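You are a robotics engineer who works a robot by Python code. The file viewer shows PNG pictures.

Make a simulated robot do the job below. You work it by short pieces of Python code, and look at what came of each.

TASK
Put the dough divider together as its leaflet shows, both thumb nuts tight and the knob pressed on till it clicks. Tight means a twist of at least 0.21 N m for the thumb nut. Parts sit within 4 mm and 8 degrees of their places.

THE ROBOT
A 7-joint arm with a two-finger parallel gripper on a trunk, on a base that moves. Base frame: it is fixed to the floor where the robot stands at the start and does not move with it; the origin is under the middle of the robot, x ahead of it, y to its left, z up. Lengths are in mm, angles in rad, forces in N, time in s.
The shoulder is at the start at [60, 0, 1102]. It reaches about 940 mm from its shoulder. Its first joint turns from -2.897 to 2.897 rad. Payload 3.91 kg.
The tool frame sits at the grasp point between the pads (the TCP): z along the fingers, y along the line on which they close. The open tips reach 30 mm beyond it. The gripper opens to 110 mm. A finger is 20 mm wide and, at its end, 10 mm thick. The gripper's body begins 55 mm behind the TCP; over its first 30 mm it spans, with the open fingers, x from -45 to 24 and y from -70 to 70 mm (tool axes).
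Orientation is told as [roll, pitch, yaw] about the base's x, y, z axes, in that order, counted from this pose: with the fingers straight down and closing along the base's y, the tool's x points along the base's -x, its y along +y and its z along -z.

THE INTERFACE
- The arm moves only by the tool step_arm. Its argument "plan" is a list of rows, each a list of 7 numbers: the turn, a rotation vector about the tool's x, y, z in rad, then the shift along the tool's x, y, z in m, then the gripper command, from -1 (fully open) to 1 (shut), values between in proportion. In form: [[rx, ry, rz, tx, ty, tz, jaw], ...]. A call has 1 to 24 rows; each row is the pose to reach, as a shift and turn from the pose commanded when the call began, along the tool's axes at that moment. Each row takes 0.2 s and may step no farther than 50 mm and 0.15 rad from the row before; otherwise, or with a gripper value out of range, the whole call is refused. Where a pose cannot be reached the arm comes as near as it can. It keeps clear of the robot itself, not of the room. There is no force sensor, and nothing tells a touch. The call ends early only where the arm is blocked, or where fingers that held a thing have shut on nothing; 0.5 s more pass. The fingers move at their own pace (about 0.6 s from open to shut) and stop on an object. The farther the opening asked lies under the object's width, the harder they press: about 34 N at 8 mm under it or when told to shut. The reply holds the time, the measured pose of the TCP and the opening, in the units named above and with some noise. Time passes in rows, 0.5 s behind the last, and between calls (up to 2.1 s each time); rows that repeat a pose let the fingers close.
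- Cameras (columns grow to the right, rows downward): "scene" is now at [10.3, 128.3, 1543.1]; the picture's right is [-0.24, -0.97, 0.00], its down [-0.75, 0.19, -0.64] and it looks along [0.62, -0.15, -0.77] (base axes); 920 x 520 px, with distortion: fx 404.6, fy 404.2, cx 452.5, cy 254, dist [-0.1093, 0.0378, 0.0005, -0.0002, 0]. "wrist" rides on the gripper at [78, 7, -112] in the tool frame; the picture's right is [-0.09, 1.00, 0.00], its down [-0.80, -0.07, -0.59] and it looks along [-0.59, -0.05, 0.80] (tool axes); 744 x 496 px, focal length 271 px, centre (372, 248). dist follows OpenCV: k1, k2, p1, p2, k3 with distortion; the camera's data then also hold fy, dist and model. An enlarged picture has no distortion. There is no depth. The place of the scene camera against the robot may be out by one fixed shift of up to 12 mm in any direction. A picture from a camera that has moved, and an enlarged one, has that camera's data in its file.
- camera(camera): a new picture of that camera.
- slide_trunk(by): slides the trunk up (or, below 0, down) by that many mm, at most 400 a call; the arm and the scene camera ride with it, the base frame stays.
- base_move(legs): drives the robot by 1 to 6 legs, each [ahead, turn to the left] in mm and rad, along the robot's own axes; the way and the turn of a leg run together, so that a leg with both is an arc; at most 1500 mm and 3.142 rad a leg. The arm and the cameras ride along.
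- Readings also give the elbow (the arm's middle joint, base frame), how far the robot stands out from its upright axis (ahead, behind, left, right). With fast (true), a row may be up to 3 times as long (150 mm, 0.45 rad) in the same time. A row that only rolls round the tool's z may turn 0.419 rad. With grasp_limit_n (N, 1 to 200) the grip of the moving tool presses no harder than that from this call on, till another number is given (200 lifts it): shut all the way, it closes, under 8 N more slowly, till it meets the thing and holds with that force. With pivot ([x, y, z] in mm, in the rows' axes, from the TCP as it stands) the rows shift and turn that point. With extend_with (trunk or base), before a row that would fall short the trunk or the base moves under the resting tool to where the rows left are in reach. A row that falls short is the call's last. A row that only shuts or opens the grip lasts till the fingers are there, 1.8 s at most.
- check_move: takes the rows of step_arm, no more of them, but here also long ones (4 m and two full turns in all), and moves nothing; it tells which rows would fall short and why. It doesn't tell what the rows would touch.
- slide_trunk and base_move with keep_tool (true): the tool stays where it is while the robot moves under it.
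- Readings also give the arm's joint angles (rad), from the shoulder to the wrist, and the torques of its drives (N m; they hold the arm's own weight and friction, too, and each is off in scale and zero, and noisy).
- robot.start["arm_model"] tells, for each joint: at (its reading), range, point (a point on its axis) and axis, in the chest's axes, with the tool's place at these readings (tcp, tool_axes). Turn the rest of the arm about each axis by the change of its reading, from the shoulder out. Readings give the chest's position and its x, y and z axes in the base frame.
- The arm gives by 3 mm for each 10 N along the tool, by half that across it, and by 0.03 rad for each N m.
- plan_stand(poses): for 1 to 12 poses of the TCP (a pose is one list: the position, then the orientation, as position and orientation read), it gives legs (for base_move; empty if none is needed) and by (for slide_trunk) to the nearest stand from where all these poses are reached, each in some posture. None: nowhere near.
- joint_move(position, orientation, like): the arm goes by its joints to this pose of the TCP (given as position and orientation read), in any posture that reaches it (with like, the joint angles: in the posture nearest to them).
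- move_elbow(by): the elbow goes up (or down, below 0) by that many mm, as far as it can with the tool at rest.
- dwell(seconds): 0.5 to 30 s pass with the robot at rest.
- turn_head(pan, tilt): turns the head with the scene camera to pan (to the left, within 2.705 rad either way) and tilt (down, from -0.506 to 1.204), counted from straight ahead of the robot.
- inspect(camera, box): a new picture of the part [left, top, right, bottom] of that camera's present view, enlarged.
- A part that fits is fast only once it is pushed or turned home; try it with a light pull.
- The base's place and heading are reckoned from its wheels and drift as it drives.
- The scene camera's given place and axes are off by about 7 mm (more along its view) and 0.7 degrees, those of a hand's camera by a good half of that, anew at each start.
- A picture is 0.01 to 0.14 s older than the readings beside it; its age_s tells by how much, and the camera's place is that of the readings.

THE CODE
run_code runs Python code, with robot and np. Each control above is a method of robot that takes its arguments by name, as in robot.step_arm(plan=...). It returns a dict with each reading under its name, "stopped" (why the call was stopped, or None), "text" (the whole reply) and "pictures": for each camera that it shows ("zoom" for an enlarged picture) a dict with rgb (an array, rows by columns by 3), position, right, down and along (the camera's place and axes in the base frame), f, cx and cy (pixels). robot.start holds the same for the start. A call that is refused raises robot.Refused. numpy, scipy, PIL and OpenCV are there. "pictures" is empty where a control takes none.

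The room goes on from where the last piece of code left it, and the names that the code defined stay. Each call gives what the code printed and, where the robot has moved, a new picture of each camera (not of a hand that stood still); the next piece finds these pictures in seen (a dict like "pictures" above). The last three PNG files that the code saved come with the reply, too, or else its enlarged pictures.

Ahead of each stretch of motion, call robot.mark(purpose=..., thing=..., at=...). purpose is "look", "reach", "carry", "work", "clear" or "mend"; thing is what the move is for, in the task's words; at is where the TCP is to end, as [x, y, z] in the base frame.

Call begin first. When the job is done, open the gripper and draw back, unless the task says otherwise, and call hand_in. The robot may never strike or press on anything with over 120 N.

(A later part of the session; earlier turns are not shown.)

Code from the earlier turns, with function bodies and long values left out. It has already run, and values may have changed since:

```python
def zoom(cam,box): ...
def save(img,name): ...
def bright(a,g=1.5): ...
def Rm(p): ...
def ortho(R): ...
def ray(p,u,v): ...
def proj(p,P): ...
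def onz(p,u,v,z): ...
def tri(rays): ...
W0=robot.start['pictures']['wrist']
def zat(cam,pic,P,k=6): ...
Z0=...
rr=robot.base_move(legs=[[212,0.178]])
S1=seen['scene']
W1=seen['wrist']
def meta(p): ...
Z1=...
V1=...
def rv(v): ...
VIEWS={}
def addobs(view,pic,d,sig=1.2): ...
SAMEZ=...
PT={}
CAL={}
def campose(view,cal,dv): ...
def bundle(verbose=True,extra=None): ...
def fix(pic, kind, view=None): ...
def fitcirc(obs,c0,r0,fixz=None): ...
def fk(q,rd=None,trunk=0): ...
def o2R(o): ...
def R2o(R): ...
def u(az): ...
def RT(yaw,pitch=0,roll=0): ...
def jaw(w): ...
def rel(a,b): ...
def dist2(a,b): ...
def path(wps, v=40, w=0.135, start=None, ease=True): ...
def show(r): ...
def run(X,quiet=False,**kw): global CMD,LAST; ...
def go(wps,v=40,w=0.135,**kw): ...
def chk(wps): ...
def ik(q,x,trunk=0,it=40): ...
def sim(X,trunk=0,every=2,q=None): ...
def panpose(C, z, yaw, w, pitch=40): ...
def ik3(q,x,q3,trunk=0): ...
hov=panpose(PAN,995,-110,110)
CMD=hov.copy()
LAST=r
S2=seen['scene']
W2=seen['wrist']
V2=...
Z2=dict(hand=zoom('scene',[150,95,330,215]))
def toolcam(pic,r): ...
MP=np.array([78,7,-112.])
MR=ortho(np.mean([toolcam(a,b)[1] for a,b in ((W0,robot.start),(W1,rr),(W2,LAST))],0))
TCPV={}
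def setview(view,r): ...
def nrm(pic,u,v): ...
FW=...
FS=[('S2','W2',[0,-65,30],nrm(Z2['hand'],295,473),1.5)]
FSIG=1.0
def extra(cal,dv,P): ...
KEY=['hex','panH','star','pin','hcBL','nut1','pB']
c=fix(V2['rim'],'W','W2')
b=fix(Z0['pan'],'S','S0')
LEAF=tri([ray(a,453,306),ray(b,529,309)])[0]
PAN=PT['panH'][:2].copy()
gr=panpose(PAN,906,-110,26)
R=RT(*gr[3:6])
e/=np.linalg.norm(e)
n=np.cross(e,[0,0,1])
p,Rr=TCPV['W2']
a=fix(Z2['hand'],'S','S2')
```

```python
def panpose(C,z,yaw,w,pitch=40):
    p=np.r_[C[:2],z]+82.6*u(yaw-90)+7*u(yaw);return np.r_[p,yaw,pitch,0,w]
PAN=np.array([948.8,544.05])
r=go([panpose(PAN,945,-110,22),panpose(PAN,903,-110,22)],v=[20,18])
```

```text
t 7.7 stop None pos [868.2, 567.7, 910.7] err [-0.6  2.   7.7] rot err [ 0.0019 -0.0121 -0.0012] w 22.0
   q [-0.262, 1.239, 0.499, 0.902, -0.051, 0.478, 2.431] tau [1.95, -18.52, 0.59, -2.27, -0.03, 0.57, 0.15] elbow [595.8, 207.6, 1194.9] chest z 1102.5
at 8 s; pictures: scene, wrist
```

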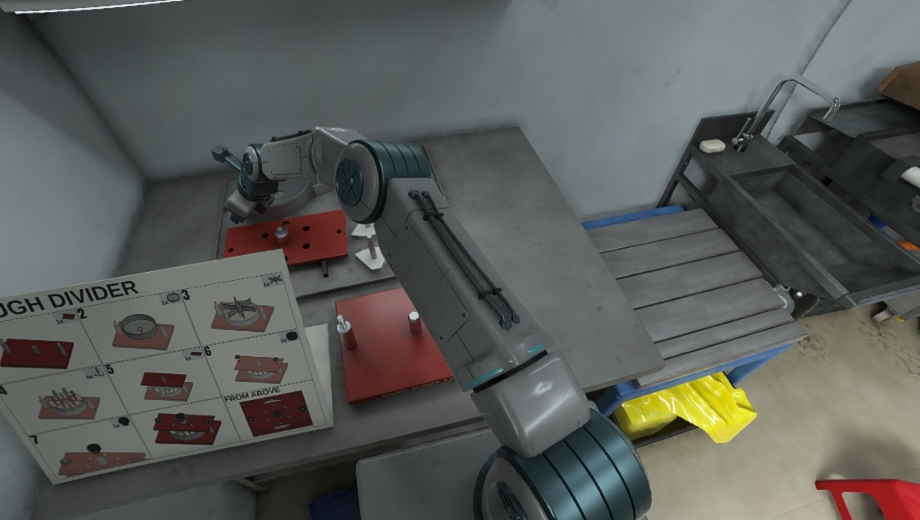

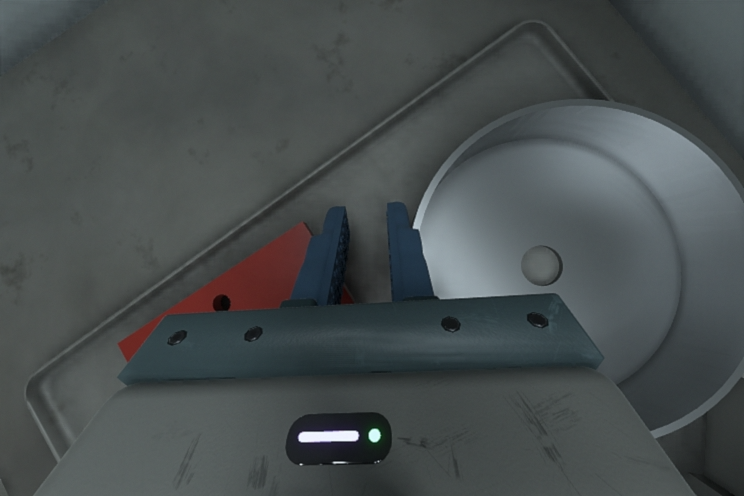

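```python
S3=seen['scene'];W3=seen['wrist'];R3_=LAST;setview('W3',LAST)
def fixw(pic,r=None):
    r=r or LAST;p=np.array(r['position'],float);R=o2R(r['orientation']);q=dict(pic);M=MR@R.T
    q.update(position=p+R@MP,right=M[0],down=M[1],along=M[2]);return fix(q,'W')
w=fixw(W3);print('hole',onz(w,542,265,PT['panH'][2]),PT['panH'],'corner',onz(w,302,222,PT['hcBL'][2]),PT['hcBL'],'hL',onz(w,222,303,PT['hL'][2]),PT['hL'])
V3=dict(a=zoom('wrist',[290,170,480,310]),hole=zoom('wrist',[480,224,604,307]),corner=zoom('wrist',[190,210,350,317]))
Z3=zoom('scene',[190,140,344,240])
save(bright(V3['a']['rgb'],2),'a.png');save(bright(Z3['rgb'],1.6),'b.png');save(bright(np.hstack([V3['hole']['rgb'],V3['corner']['rgb']])),'c.png')
```

```text
hole [962.6095 518.3474 867.3575] [948.7471 544.0412 867.3575] corner [837.8218 601.7533 883.1864] [839.5125 601.2879 883.1864] hL [774.1357 576.5881 883.1888] [774.9382 575.7092 883.1888]
at 8 s; pictures: a.png, b.png, c.png
```

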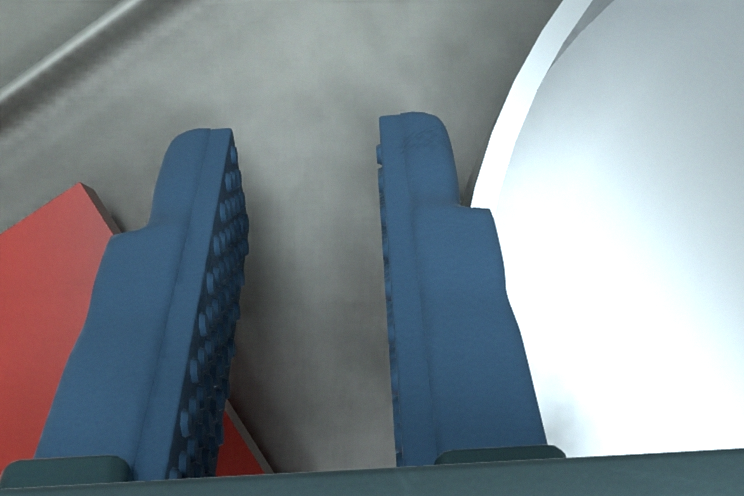

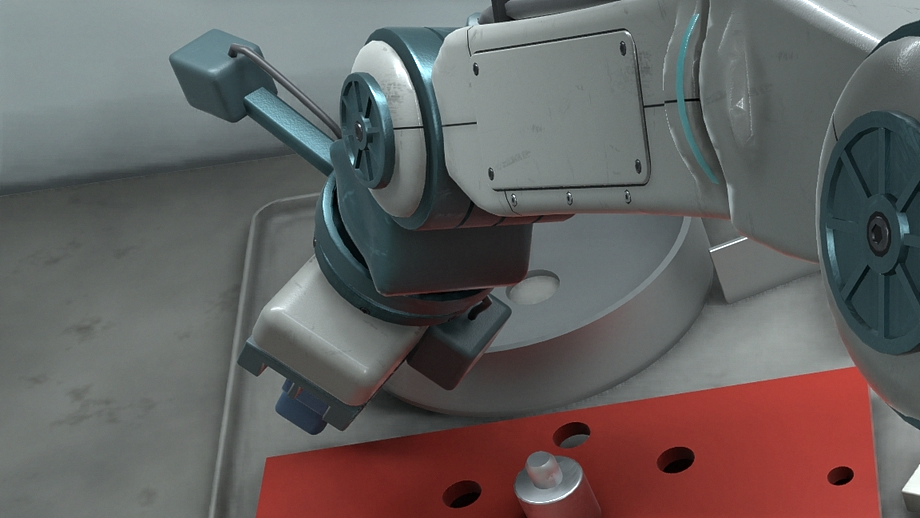

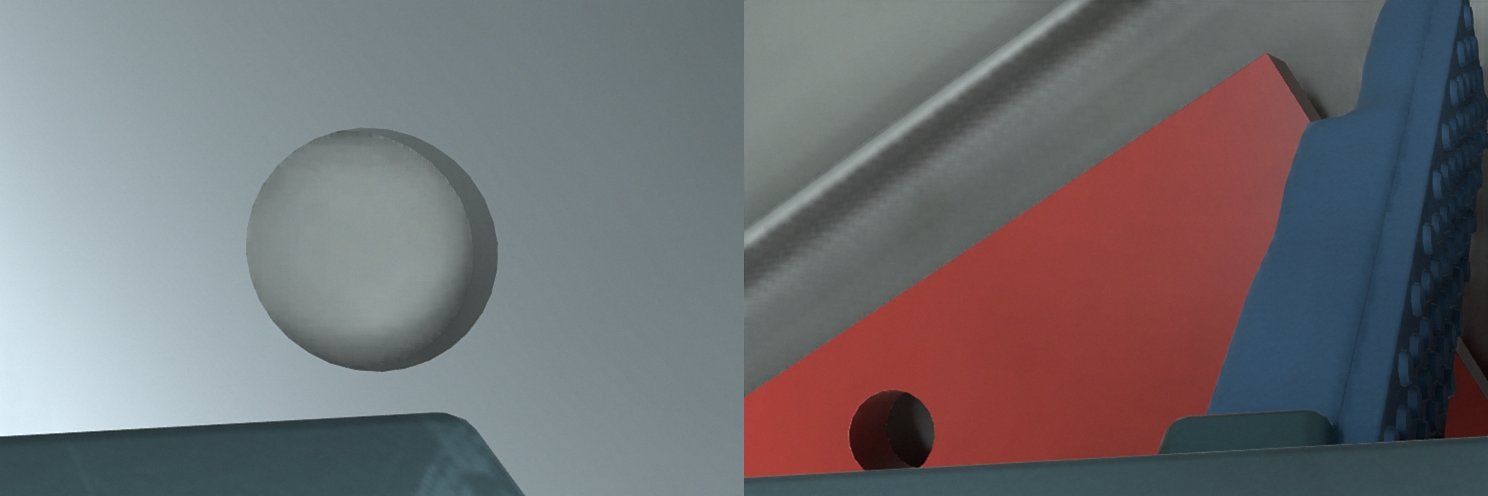

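```python
print(path([panpose(PAN,945,-110,22),panpose(PAN,903,-110,22)],v=[20,18],start=hov).round(1))
a=fix(Z3,'S')
ob=dict(hcBL=(266,458),h4=(462,494),h3=(572,434.5),h2=(675.5,460.5),hR=(840.5,476),pin=(540,459))
for k,v_ in ob.items():print(k,proj(a,PT[k])-v_)
addobs('S3',Z3,ob,1.5);addobs('S3',Z3,dict(panH2=(533,287)),2)
addobs('W3',V3['hole'],dict(panH2=(371.5,249.5)),2);addobs('W3',V3['corner'],dict(hcBL=(523,54),hL=(148,432.5)),2)
SAMEZ.append(['panH','panH2'])
bundle(KEY+['panH2'],extra);print(CAL['dv']['W2'],CAL['dv']['W3'],extra(CAL,CAL['dv'],PT))
```

```text
[[ 875.1  577.9  987.9 -110.    40.     0.    91.5]
 [ 872.   572.   973.9 -110.    40.     0.    57.8]
 [ 869.5  567.2  958.  -110.    40.     0.    30.3]
 [ 868.8  565.7  941.6 -110.    40.     0.    22. ]
 [ 868.8  565.7  926.5 -110.    40.     0.    22. ]
 [ 868.8  565.7  911.3 -110.    40.     0.    22. ]
 [ 868.8  565.7  903.  -110.    40.     0.    22. ]]
hcBL [[1.1761 0.1127]]
h4 [[0.097  1.1695]]
h3 [[-0.3337  1.2596]]
h2 [[ 0.6298 -0.0458]]
hR [[0.7172 0.4448]]
pin [[-0.9038  1.0848]]
cost 66.0 dof 156
S [-0.3254  6.7763 23.1143 -0.0002 -0.0047  0.0036  0.0024] 
 sd [2.1908 2.0007 2.5026 0.0024 0.0025 0.0016 0.0028]
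W [ 3.8924 -4.3833  3.5895 -0.0014  0.0108  0.0011  0.0006] 
 sd [0.6091 0.6054 1.2168 0.0021 0.0016 0.0018 0.0026]
B [0.8509 0.8536 0.0021]
outlier W0 hcBR [-2.7393  0.1362]
hex [564.8 185.  930.2] [0.6 0.8 1.3]
panH [948.4 544.2 867.4] [0.6 0.6 1.3]
star [987.1 352.8 914.3] [1.9 0.9 1.7]
pin [793.5 462.2 921.2] [0.5 0.5 1.2]
hcBL [839.  601.4 883.3] [0.6 0.6 1.2]
nut1 [1009.   194.2  879.9] [4.6 0.8 3.6]
pB [755.1 199.6 941. ] [0.6 0.6 1.2]
panH2 [963.  517.5 867.4] [0.8 0.6 1.3]
[-0.3957  0.2914  0.08   -0.0005 -0.0006 -0.    ] [ 0.4014 -0.2323 -0.0549  0.0003  0.0005 -0.0001] [ 0.6862 -0.4741  0.7864  0.2008 -0.3816 -0.4897 -0.5198  0.4356 -0.5337 -0.3385]
at 8 s; pictures: none, as the robot has not moved
```

```python
PAN=PT['panH2'][:2].copy()
def mark(p,t,x):robot.mark(purpose=p,thing=t,at=[float(a) for a in x[:3]])
mark('mend','pan',panpose(PAN,903,-110,22))
a=CMD.copy();a[2]=940
r=go([a,panpose(PAN,946,-110,28)],v=18)
w=fixw(r['pictures']['wrist']) if 'wrist' in r['pictures'] else None
print(r['pictures'].keys())
```

```text
t 9.5 stop None pos [883.0, 540.1, 946.3] err [0.  0.9 0.3] rot err [ 0.0003 -0.0017 -0.0024] w 28.8
   q [-0.192, 1.176, 0.548, 0.939, -0.08, 0.536, 2.433] tau [-0.25, -27.59, 3.64, -7.29, 0.27, -0.51, -0.02] elbow [602.8, 181.0, 1219.8] chest z 1101.7
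dict_keys([])
at 10 s; pictures: scene, wrist
```

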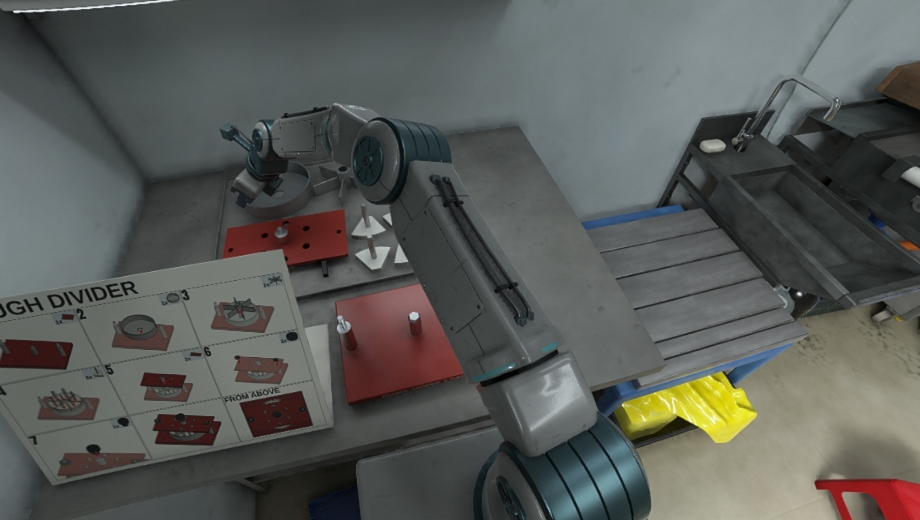

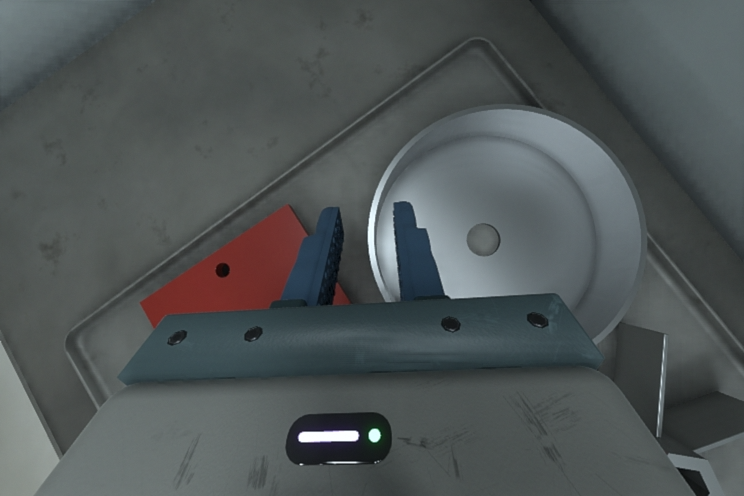

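```python
S4=seen['scene'];W4=seen['wrist'];setview('W4',LAST)
w=fixw(W4);print('hole',onz(w,483.5,239.5,PT['panH'][2]),PT['panH2'],'corner',onz(w,288,204,PT['hcBL'][2]),PT['hcBL'])
V4=dict(hole=zoom('wrist',[422,198,546,281]),corner=zoom('wrist',[130,190,310,310]))
Z4=zoom('scene',[220,145,380,235])
save(bright(np.hstack([V4['hole']['rgb'],V4['corner']['rgb']])),'a.png');save(bright(Z4['rgb'],1.6),'b.png')
```

```text
hole [963.3781 517.7299 867.4371] [963.0005 517.5488 867.4369] corner [839.5527 601.0501 883.3018] [838.9742 601.424  883.3018]
at 10 s; pictures: a.png, b.png
```

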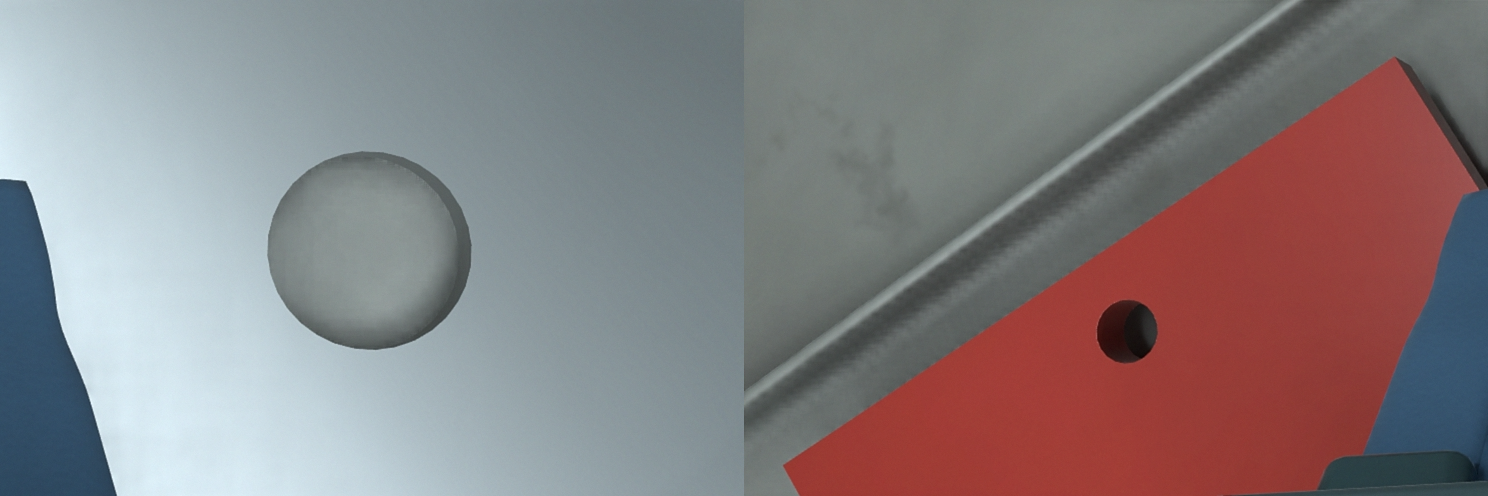

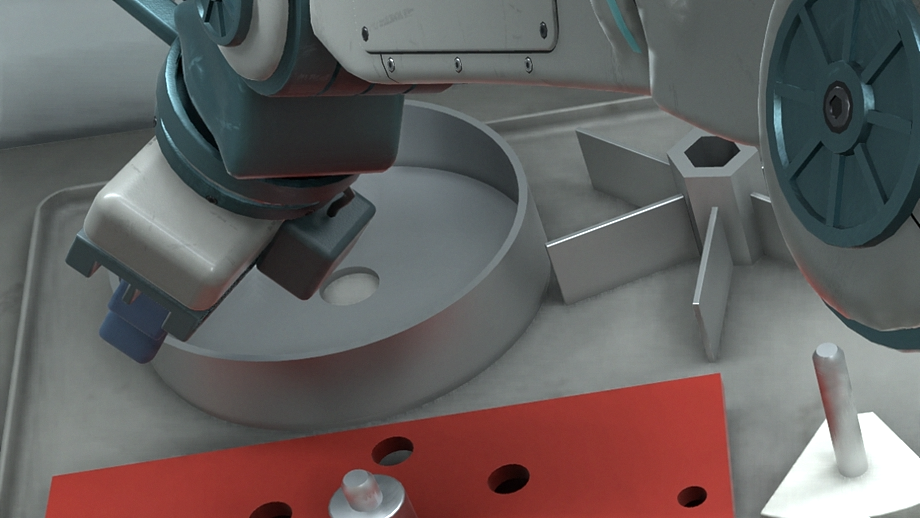

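```python
addobs('W4',V4['hole'],dict(panH2=(369,250.5)),2);addobs('W4',V4['corner'],dict(hcBL=(652,57),hL=(383,331.5)),1.5)
addobs('S4',Z4,dict(panH2=(349.5,286),hcBL=(52,477),h3=(393,451),h2=(508.5,479),hR=(692,496.5),hcBR=(720,373),pD=(826,350)),1.5)
mark('reach','pan',panpose(PAN,903,-110,22))
X=list(path([panpose(PAN,903,-110,28)],v=15));X+=[panpose(PAN,903,-110,0)]
r=run(X)
```

```text
t 11.2 stop None pos [883.1, 539.6, 902.6] err [ 0.1  0.4 -0.4] rot err [ 0.0008 -0.0003 -0.0011] w 5.4
   q [-0.195, 1.246, 0.543, 0.925, -0.073, 0.487, 2.396] tau [0.01, -27.88, 3.81, -6.45, 0.26, -0.42, -0.01] elbow [606.7, 184.1, 1191.7] chest z 1101.7
at 11 s; pictures: scene, wrist
```

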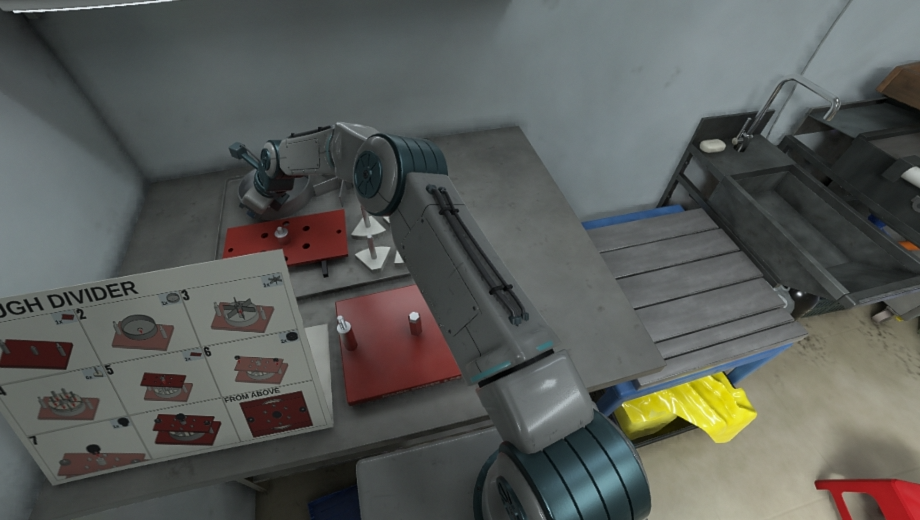

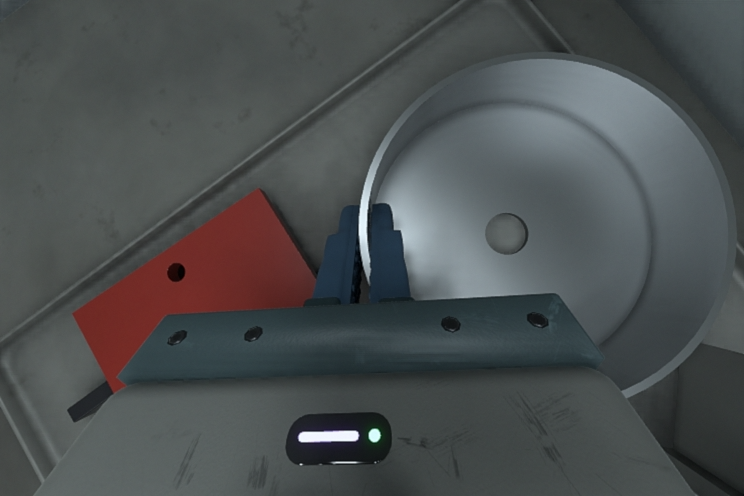

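```python
W5=seen['wrist'];setview('W5',LAST);R5_=LAST
V5=dict(hole=zoom('wrist',[445,192,569,275]),corner=zoom('wrist',[130,180,300,293]),rim=zoom('wrist',[340,40,744,310]))
mark('carry','pan',panpose(PT['hex'],920,45,0))
r=go([panpose(PAN+[-2,1],935,-110,0),panpose(PAN+[-12,-12],1000,-110,0)],v=[15,25])
V6=dict(hole=zoom('wrist',[445,192,569,275]),rim=zoom('wrist',[340,40,744,310]))
save(bright(np.vstack([np.hstack([V5['hole']['rgb'],V5['corner']['rgb']]),np.hstack([V6['hole']['rgb'],V6['rim']['rgb']])])),'a.png')
```

```text
t 12.9 stop None pos [870.4, 529.1, 1000.6] err [-0.6  1.9  0.6] rot err [0.0001 0.0065 0.001 ] w 5.5
   q [-0.169, 1.047, 0.531, 1.038, -0.023, 0.56, 2.436] tau [0.79, -29.86, 4.58, -9.38, 0.23, -1.1, -0.3] elbow [587.1, 169.9, 1264.6] chest z 1101.7
at 13 s; pictures: scene, wrist, a.png
```

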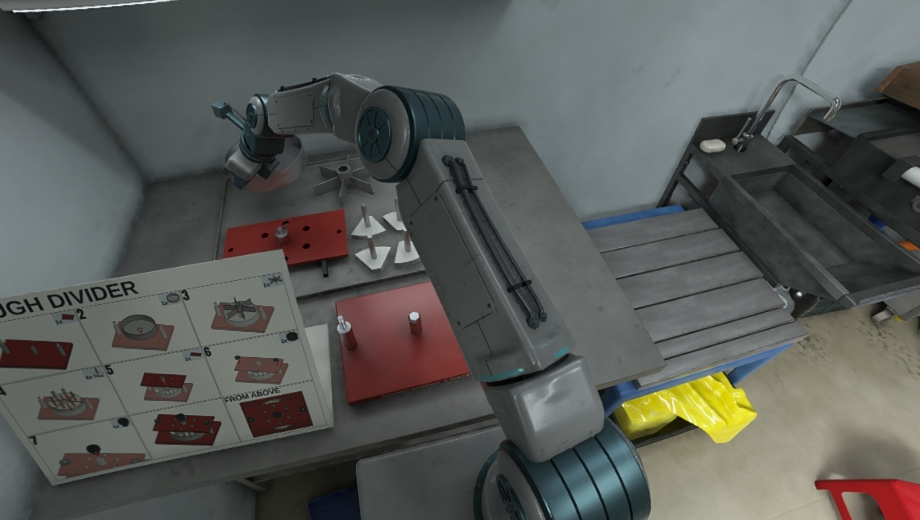

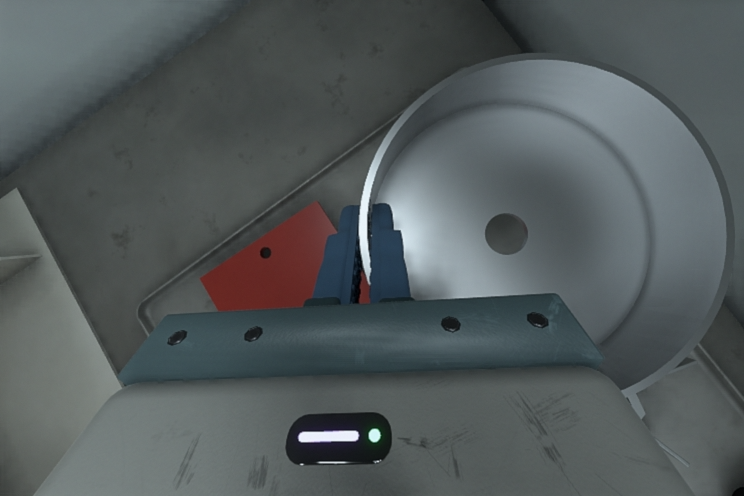

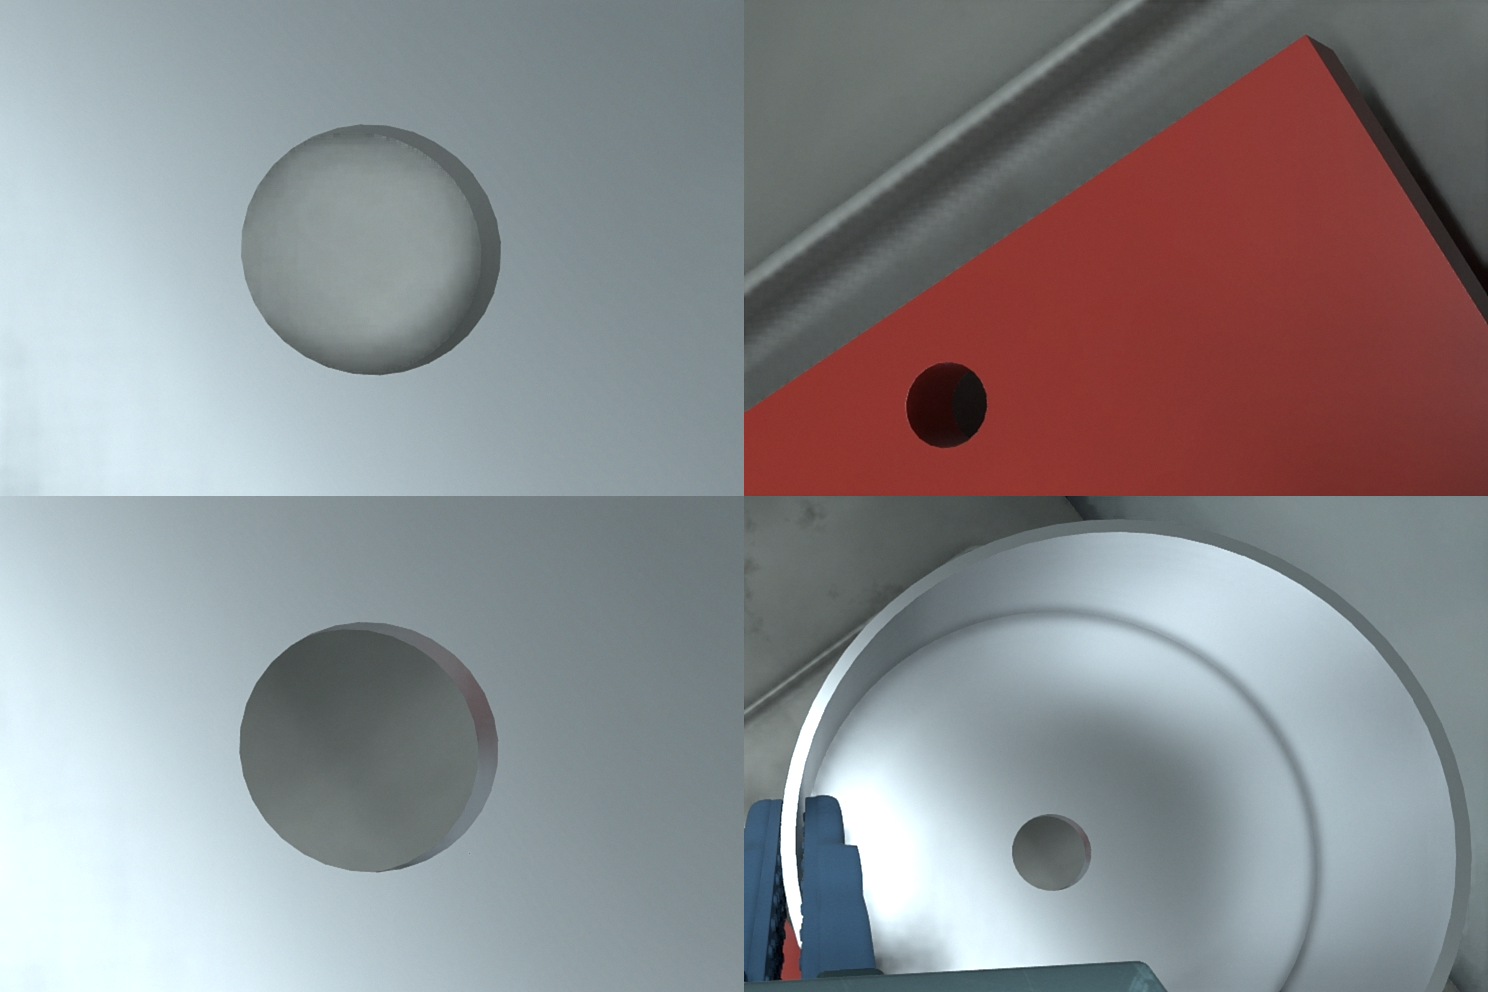

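```python
addobs('W5',V5['corner'],dict(hcBL=(563,36),hL=(202.5,405)),1.5)
bundle(KEY,extra)
p,R=TCPV['W5'];hT=R.T@(onz(fixw(V5['hole'],R5_),370.5,249.5,PT['panH'][2])-p);print(hT)
def holding(Xt,P,yaw,pitch=0,roll=0,w=0):
    return np.r_[np.array(P,float)-RT(yaw,pitch,roll)@Xt,yaw,pitch,roll,w]
HEX=PT['hex'].copy()
wps=[holding(hT,[850,360,1005],-68,40),holding(hT,[690,205,1010],-5,40),holding(hT,[HEX[0]+10,HEX[1],998],40,40),holding(hT,[HEX[0],HEX[1],952],45,40)]
X=path(wps,v=[40,40,35,18],w=0.14);print(len(X));sim(X,every=4);chk(wps)
```

```text
cost 71.4 dof 180
S [-0.3283  7.0964 23.2413 -0.0005 -0.0048  0.0037  0.0025] 
 sd [2.1529 1.9676 2.4847 0.0024 0.0024 0.0015 0.0028]
W [ 3.9684 -4.5103  3.3443 -0.001   0.0113  0.0013  0.0007] 
 sd [0.6021 0.5966 1.1974 0.002  0.0015 0.0018 0.0026]
B [0.819  0.8369 0.0021]
outlier W0 hcBR [-2.7742  0.1463]
hex [564.7 184.9 930.1] [0.6 0.8 1.3]
panH [948.4 544.1 867.3] [0.5 0.6 1.3]
star [987.1 352.7 914.3] [1.9 0.8 1.7]
pin [793.4 462.  921.1] [0.5 0.5 1.2]
hcBL [838.9 601.3 883.2] [0.5 0.6 1.2]
nut1 [1008.9  194.1  879.9] [4.6 0.7 3.6]
pB [755.  199.6 940.9] [0.6 0.6 1.2]
[-17.9674  82.1803  31.0226]
23
[ 862.  508. 1005. -107.   40.    0.    0.] [-0.09  1.01  0.59  1.13 -0.02  0.56  2.35] el [ 592.  143. 1276.] wr [ 824.  382. 1162.]
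[ 796.  367. 1036.  -79.   40.    0.    0.] [ 0.36  0.93  0.92  1.46 -0.02  0.83  1.8 ] el [ 589.    3. 1312.] wr [ 822.  238. 1193.]
[ 743.  234. 1043.  -47.   40.    0.    0.] [ 0.62  0.95  1.06  1.53 -0.13  1.27  1.33] el [ 574.  -75. 1308.] wr [ 833.  138. 1200.]
[ 702.  131. 1045.  -15.   40.    0.    0.] [ 0.73  0.96  1.11  1.57 -0.33  1.62  0.9 ] el [ 562. -107. 1307.] wr [ 829.   97. 1202.]
[ 661.  123. 1043.   17.   40.    0.    0.] [ 0.68  0.95  1.18  1.69 -0.54  1.76  0.6 ] el [ 566.  -89. 1312.] wr [ 787.  161. 1200.]
[ 629.  128. 1015.   44.   40.    0.    0.] [ 0.61  0.97  1.23  1.87 -0.75  1.76  0.4 ] el [ 577.  -71. 1306.] wr [ 724.  219. 1172.]
[627. 131. 987.  45.  40.   0.   0.] [ 0.59  1.01  1.19  1.89 -0.8   1.73  0.41] el [ 588.  -67. 1291.] wr [ 720.  224. 1144.]
every row is in reach
at 13 s; pictures: scene, wrist
```

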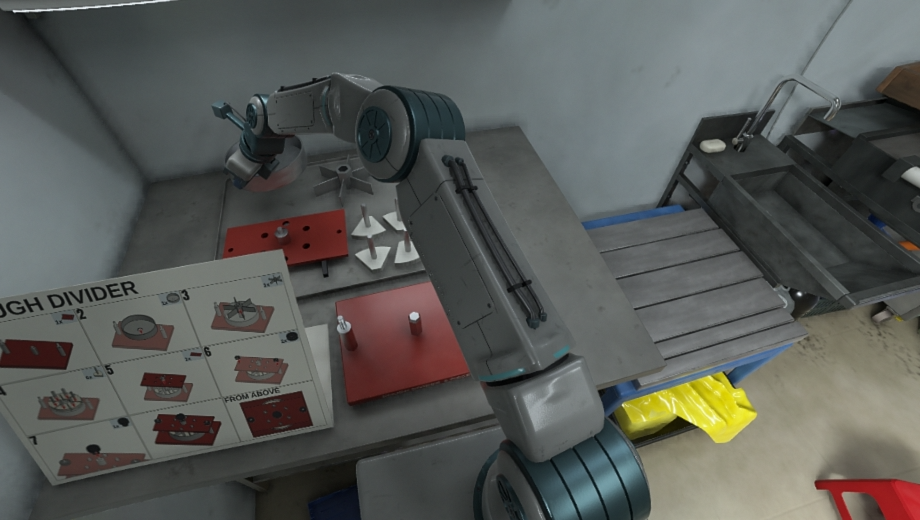

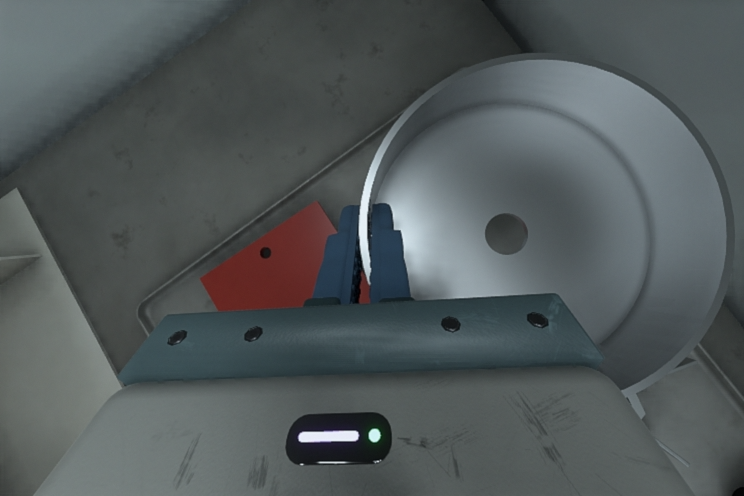

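```python
wps[-1]=holding(hT,[HEX[0],HEX[1],946],45,40)
r=go(wps,v=[42,42,35,20],w=0.142)
V7=dict(hole=zoom('wrist',[445,192,569,275]));setview('W7',LAST)
Z7=zat('scene',S1,[565,185,945],4.5)
save(V7['hole']['rgb'],'a.png');save(bright(Z7['rgb']),'b.png')
```

```text
t 18.2 stop None pos [627.6, 133.0, 980.2] err [ 0.4  1.8 -1.1] rot err [-0.0032 -0.0076 -0.001 ] w 5.4
   q [0.564, 0.998, 1.154, 1.887, -0.794, 1.695, 0.405] tau [-0.1, -19.19, 7.08, -3.41, 0.89, 1.12, -0.25] elbow [587.9, -61.8, 1294.1] chest z 1101.6
at 18 s; pictures: scene, wrist, a.png, b.png
```

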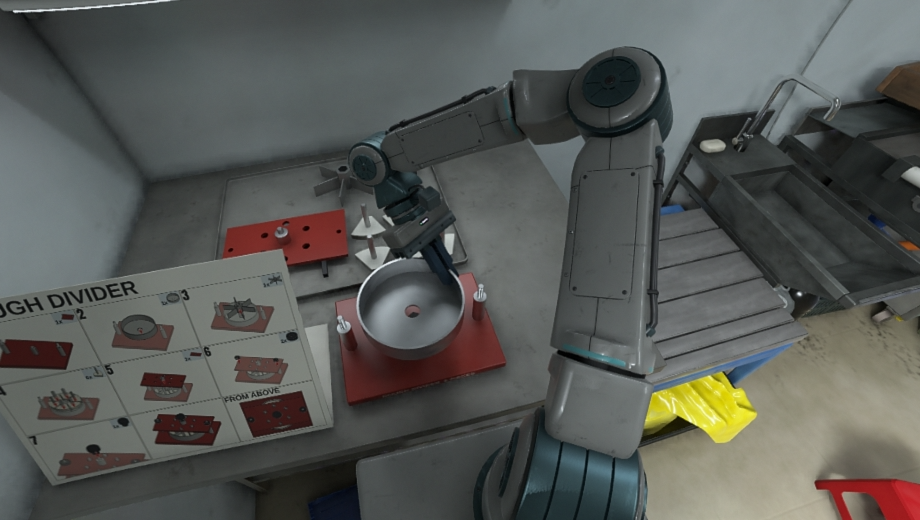

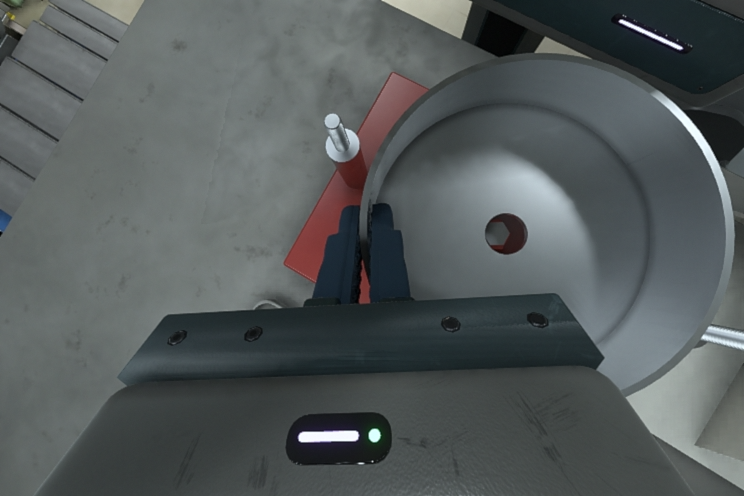

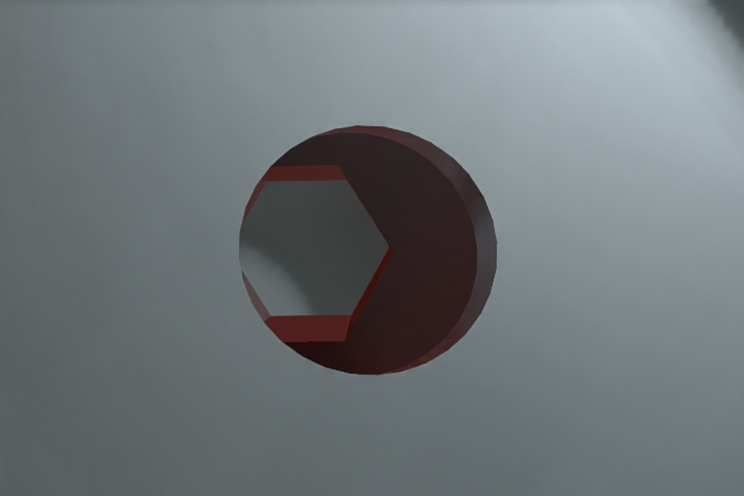

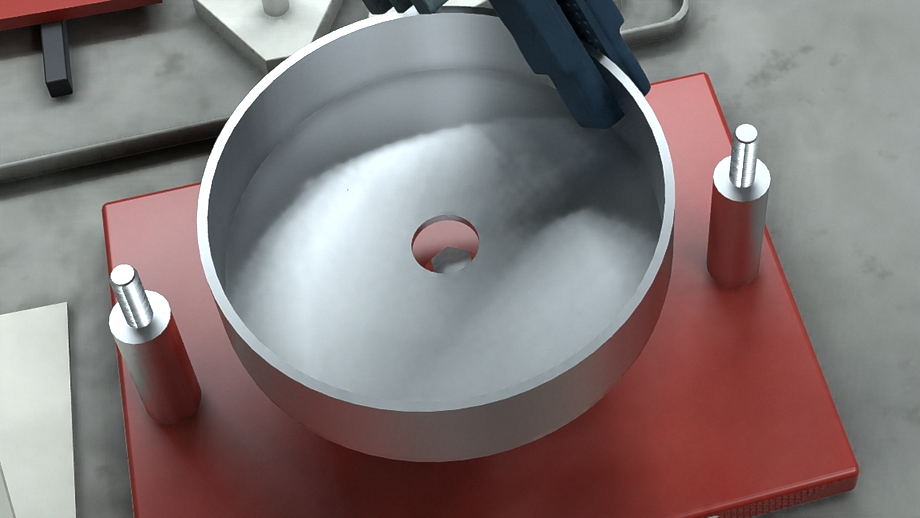

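```python
R7_=LAST
V7['stud']=zoom('wrist',[280,95,404,178]);save(V7['stud']['rgb'],'a.png')
addobs('W7',V7['hole'],dict(hex=(308,248.5),ph7=(367.5,250)),2)
addobs('S7',Z7,dict(ph7=(445.5,244),studR=(746,132.5),shR=(741.5,179),studL=(122.5,274),shL=(139.5,317)))
bundle(KEY+['ph7','studR','studL','shR'],extra)
print(proj(fixw(V7['stud']),[PT['studR'],PT['shR']]))
```

```text
cost 73.6 dof 191
S [-0.2826  7.3882 23.1443 -0.0008 -0.0048  0.0039  0.0026] 
 sd [1.8691 1.8697 2.3093 0.0023 0.0022 0.0014 0.0028]
W [ 3.9889 -4.5533  3.3368 -0.0008  0.0113  0.0014  0.0006] 
 sd [0.5591 0.5234 1.0545 0.0018 0.0015 0.0016 0.0025]
B [0.842  0.8974 0.002 ]
outlier W0 hcBR [-2.7688  0.1504]
hex [564.7 184.9 930.1] [0.4 0.6 1. ]
panH [948.4 544.1 867.3] [0.5 0.5 1.1]
star [987.1 352.8 914.3] [1.8 0.8 1.6]
pin [793.4 462.1 921. ] [0.4 0.4 1. ]
hcBL [838.9 601.3 883.2] [0.5 0.5 1. ]
nut1 [1009.   194.1  879.9] [4.6 0.7 3.5]
pB [755.  199.6 941. ] [0.5 0.4 1. ]
ph7 [565.5 186.5 943.9] [0.5 0.6 1.2]
studR [588.   72.  974.1] [0.5 0.6 1. ]
studL [541.4 297.9 974.1] [0.5 0.7 1. ]
shR [588.  72. 944.] [0.5 0.6 1. ]
[[306.0121 149.9938]
 [369.1814 296.5488]]
at 18 s; pictures: a.png
```

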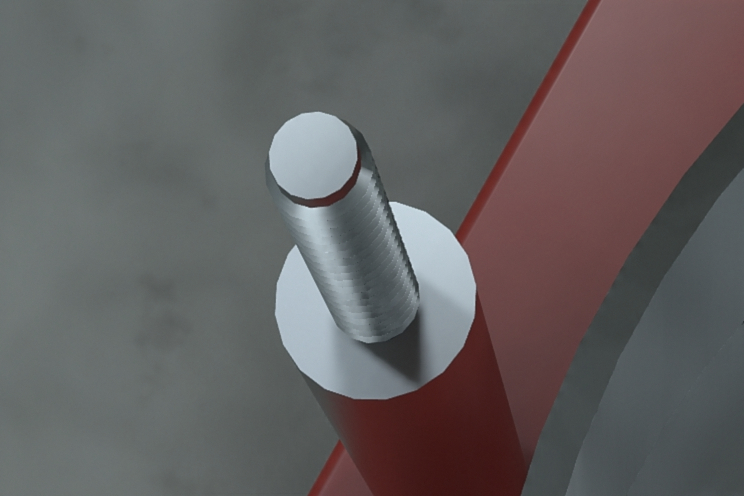

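```python
addobs('W7',V7['stud'],dict(studR=(313,155.5),shR=(375.5,300)),1.5)
bundle(['hex','ph7','studR','studL','shR'],extra)
d=PT['hex']-PT['ph7'];a=CMD.copy();a[:2]+=d[:2];a[2]-=6;b=a.copy();b[2]=958;c=a.copy();c[2]=919.8
r=go([a,b,c],v=[7,9,13])
Z8=zat('scene',S1,[565,185,920],4.5);save(bright(Z8['rgb']),'b.png')
```

```text
cost 75.5 dof 195
S [-0.7141  8.8446 22.9758 -0.0023 -0.0052  0.0038  0.0027] 
 sd [1.8407 1.4549 2.2983 0.002  0.0022 0.0014 0.0028]
W [ 3.9609 -4.6634  2.9683 -0.0005  0.0115  0.0016  0.0005] 
 sd [0.5461 0.5141 1.0037 0.0018 0.0015 0.0015 0.0025]
B [0.446  0.8973 0.0017]
outlier W0 hcBR [-2.7117  0.1978]
hex [564.5 185.1 929.8] [0.4 0.5 1. ]
ph7 [565.2 186.7 943.5] [0.5 0.6 1.1]
studR [587.8  72.2 973.7] [0.5 0.5 0.9]
studL [541.2 298.1 973.7] [0.4 0.7 0.9]
shR [587.7  72.2 943.6] [0.5 0.5 0.9]
t 20.0 stop None pos [626.6, 130.3, 919.8] err [0.2 0.7 0. ] rot err [ 0.0033  0.0032 -0.0033] w 5.4
   q [0.531, 1.098, 1.068, 1.892, -0.878, 1.613, 0.428] tau [0.4, -20.08, 7.17, -2.73, 0.88, 0.89, -0.19] elbow [609.3, -56.6, 1258.7] chest z 1101.6
at 20 s; pictures: scene, wrist, b.png
```

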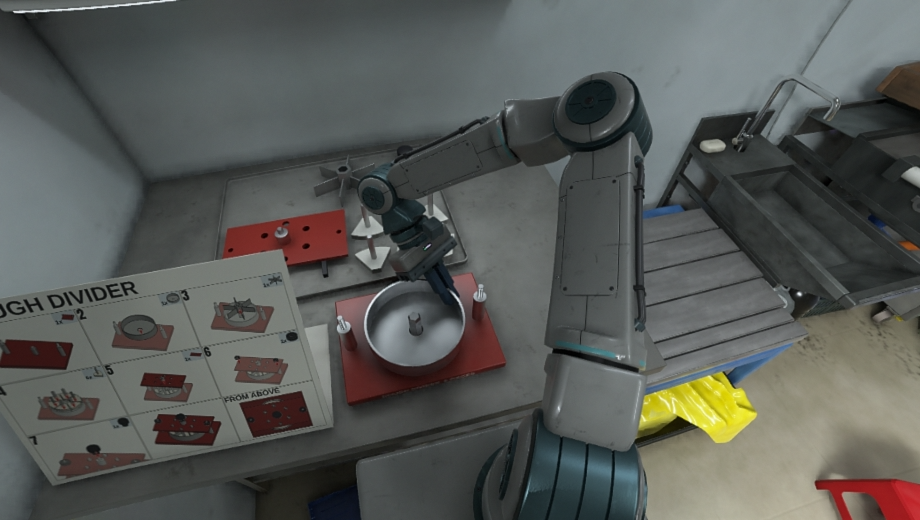

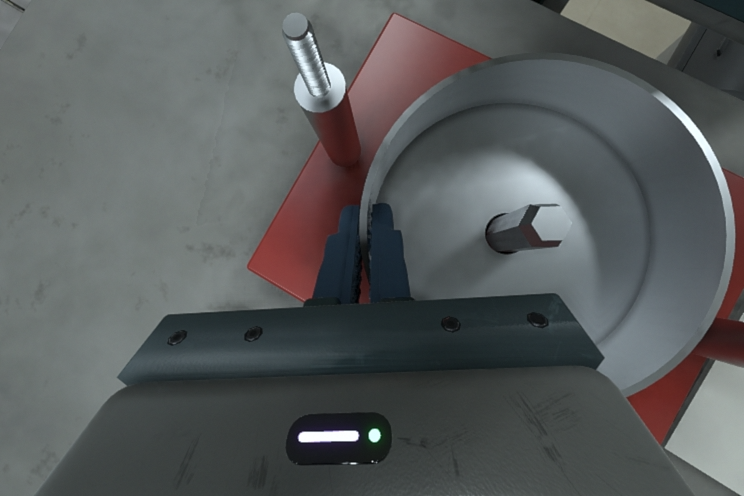

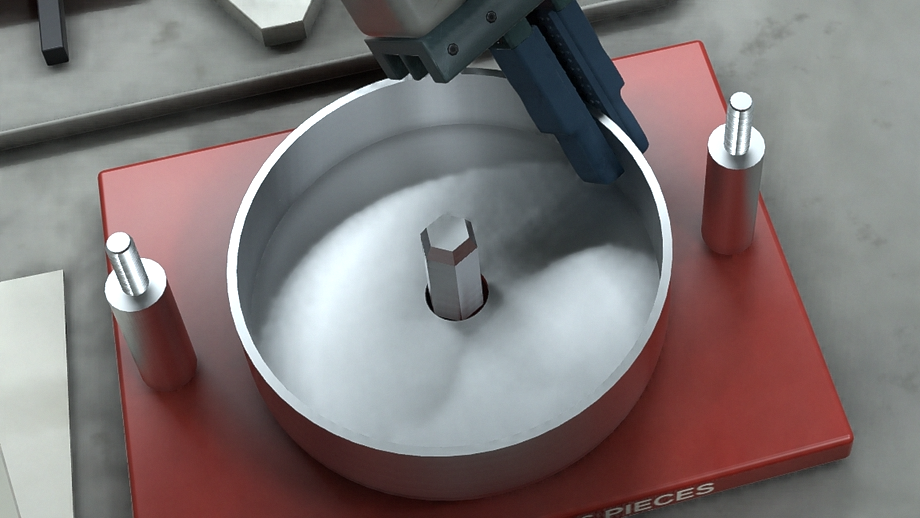

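```python
setview('W8',LAST);R8_=LAST
V8=dict(hex=zoom('wrist',[470,185,594,268]),stud=zoom('wrist',[225,5,390,115]))
Z8s=zat('scene',S1,[1000,363,900],6)
save(np.hstack([V8['hex']['rgb'],V8['stud']['rgb']]),'a.png');save(bright(Z8s['rgb'],1.8),'b.png')
```

```text
at 20 s; pictures: a.png, b.png
```

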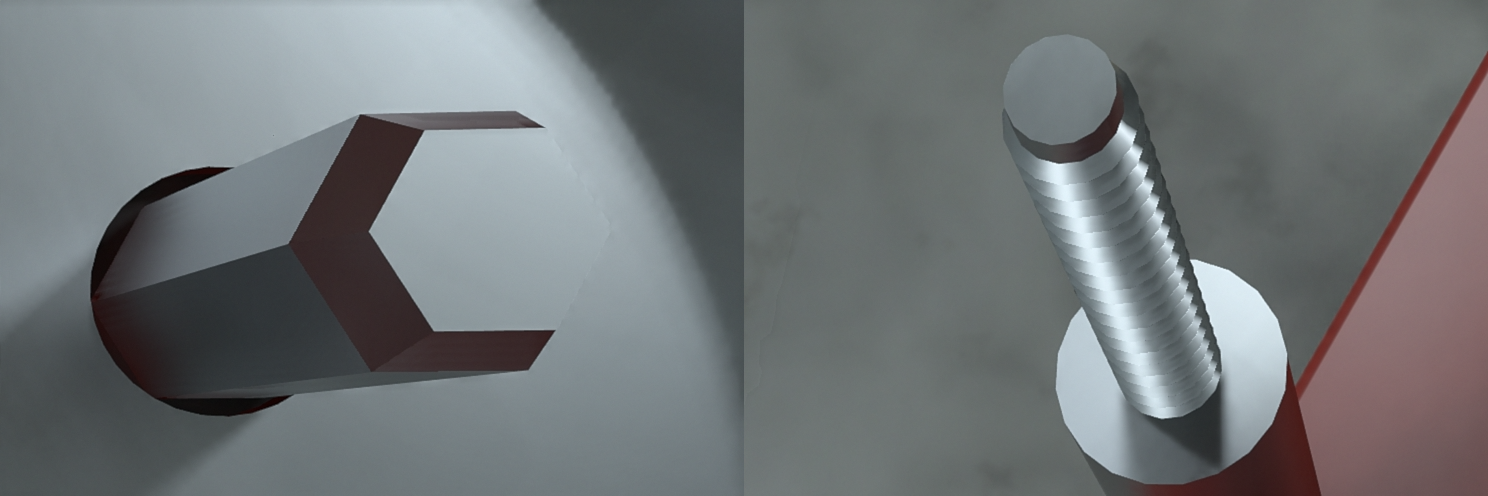

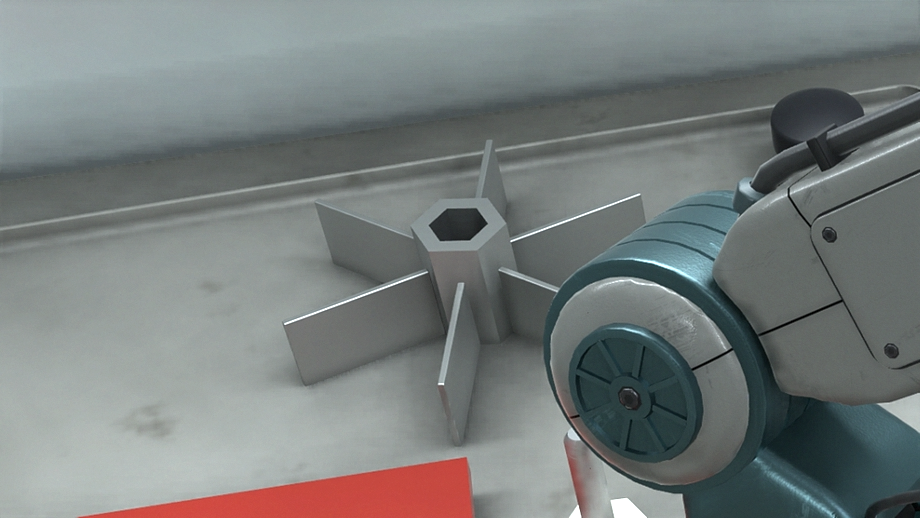

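```python
addobs('W8',V8['hex'],dict(hex=(489.3,229.7)),1.5);addobs('W8',V8['stud'],dict(studR=(316,89),shR=(428,371)),1.5)
addobs('S8',Z8s,dict(star=(458.5,224.5),hcBR=(466,457)));addobs('S8',Z8,dict(hex=(448,232),studR=(740.5,100.5),studL=(118.5,242),shR=(736,146.5),shL=(136,284.5)))
bundle(['hex','star','studR','studL','shR','nut1','nut2','panH'],extra)
def polar(P,c=None):
    P=np.array(P);c=P.mean(0) if c is None else c;d=P-c;return c.round(1),np.hypot(d[:,0],d[:,1]).round(2),np.degrees(np.arctan2(d[:,1],d[:,0])).round(1)
a=fix(V8['hex'],'W','W8');print('hex top',polar([onz(a,*p,PT['hex'][2]) for p in [(368,231),(423,129.5),(545,127),(611,228),(556,330),(433,331)]]))
for dz in (5.5,6,6.5):print('hex sh',polar([onz(a,*p,PT['hex'][2]-dz) for p in [(289,243),(359,114.5),(515,111),(528,369),(371,371)]],PT['hex']))
a=fix(Z1['star'],'S','S1')
print('hub out',polar([onz(a,*p,PT['star'][2]) for p in [(236,247),(265,221),(313,219.5),(331,245),(301,272),(252,273.5)]]))
print('hub in',polar([onz(a,*p,PT['star'][2]) for p in [(253,247),(272,230),(302,229),(313,245),(295,262),(264,263)]]))
for zt in (894,897,900):print('tips',polar([onz(a,*p,zt) for p in [(314,161),(466,215),(450,335),(266,407),(108,346),(140,224)]]))
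print('feet',polar([onz(a,*p,863) for p in [(478,275),(461,399),(129,408),(158,286)]]))
d=PT['studL']-PT['studR'];print(np.degrees(np.arctan2(d[1],d[0])),np.linalg.norm(d))
```

```text
cost 80.5 dof 215
S [-0.33    8.2048 22.7057 -0.0015 -0.005   0.0039  0.0024] 
 sd [1.7782 1.3274 2.2347 0.0018 0.0022 0.0013 0.0027]
W [ 3.8621 -4.7109  2.9132 -0.0001  0.0115  0.0022  0.0002] 
 sd [0.5189 0.477  0.9497 0.0016 0.0014 0.0014 0.0024]
B [0.5604 0.9333 0.0016]
outlier W0 hcBR [-2.7925  0.1679]
hex [564.4 184.9 929.8] [0.3 0.5 0.9]
star [986.8 352.7 914.5] [1.7 0.7 1.6]
studR [587.7  71.9 974. ] [0.4 0.5 0.9]
studL [541.1 297.9 974. ] [0.4 0.6 0.9]
shR [587.6  72.  943.8] [0.4 0.5 0.9]
nut1 [1009.   194.   880.1] [4.6 0.7 3.5]
nut2 [950.3 182.  880.1] [4.3 0.6 3.5]
panH [948.3 544.2 867.4] [0.4 0.5 1.1]
hex top (array([564.5, 184.9, 929.8]), array([8.59, 8.67, 8.65, 8.58, 8.67, 8.6 ]), array([ -48.5, -108.3, -168.3,  131.2,   71.8,   11.6]))
hex sh (array([564.4, 184.9, 929.8]), array([11.78, 11.63, 11.31, 11.42, 11.73]), array([ -48.2, -106.6, -167.4,   70.3,   10.4]))
hex sh (array([564.4, 184.9, 929.8]), array([11.55, 11.59, 11.55, 11.55, 11.58]), array([ -48.5, -107.9, -168.4,   71.7,   11.4]))
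hex sh (array([564.4, 184.9, 929.8]), array([11.32, 11.55, 11.79, 11.68, 11.42]), array([ -48.8, -109.3, -169.4,   73.1,   12.4]))
hub out (array([986.6, 352.7, 914.5]), array([19.07, 19.24, 19.74, 19.42, 19.23, 19.87]), array([  88.3,   28.4,  -32. ,  -91.3, -152.2,  147.7]))
hub in (array([986.7, 352.7, 914.5]), array([12.19, 12.09, 12.45, 12.06, 12.15, 12.42]), array([  89.8,   28. ,  -31.7,  -90.6, -151.2,  148. ]))
tips (array([991.6, 353.9, 894. ]), array([79.85, 79.59, 78.85, 79.11, 79.48, 78.89]), array([  -1.1,  -61.6, -120.6,  178.7,  119. ,   59.6]))
tips (array([987.8, 352.9, 897. ]), array([79.47, 79.21, 78.47, 78.73, 79.1 , 78.52]), array([  -1.1,  -61.6, -120.6,  178.7,  119. ,   59.6]))
tips (array([984.1, 351.9, 900. ]), array([79.09, 78.82, 78.09, 78.35, 78.72, 78.14]), array([  -1.1,  -61.6, -120.6,  178.7,  119. ,   59.6]))
feet (array([988.4, 353.2, 863. ]), array([80.36, 78.88, 79.11, 79.15]), array([ -60.8, -121.3,  118.9,   59.6]))
101.63809359323606 230.73329331468926
at 20 s; pictures: none, as the robot has not moved
```

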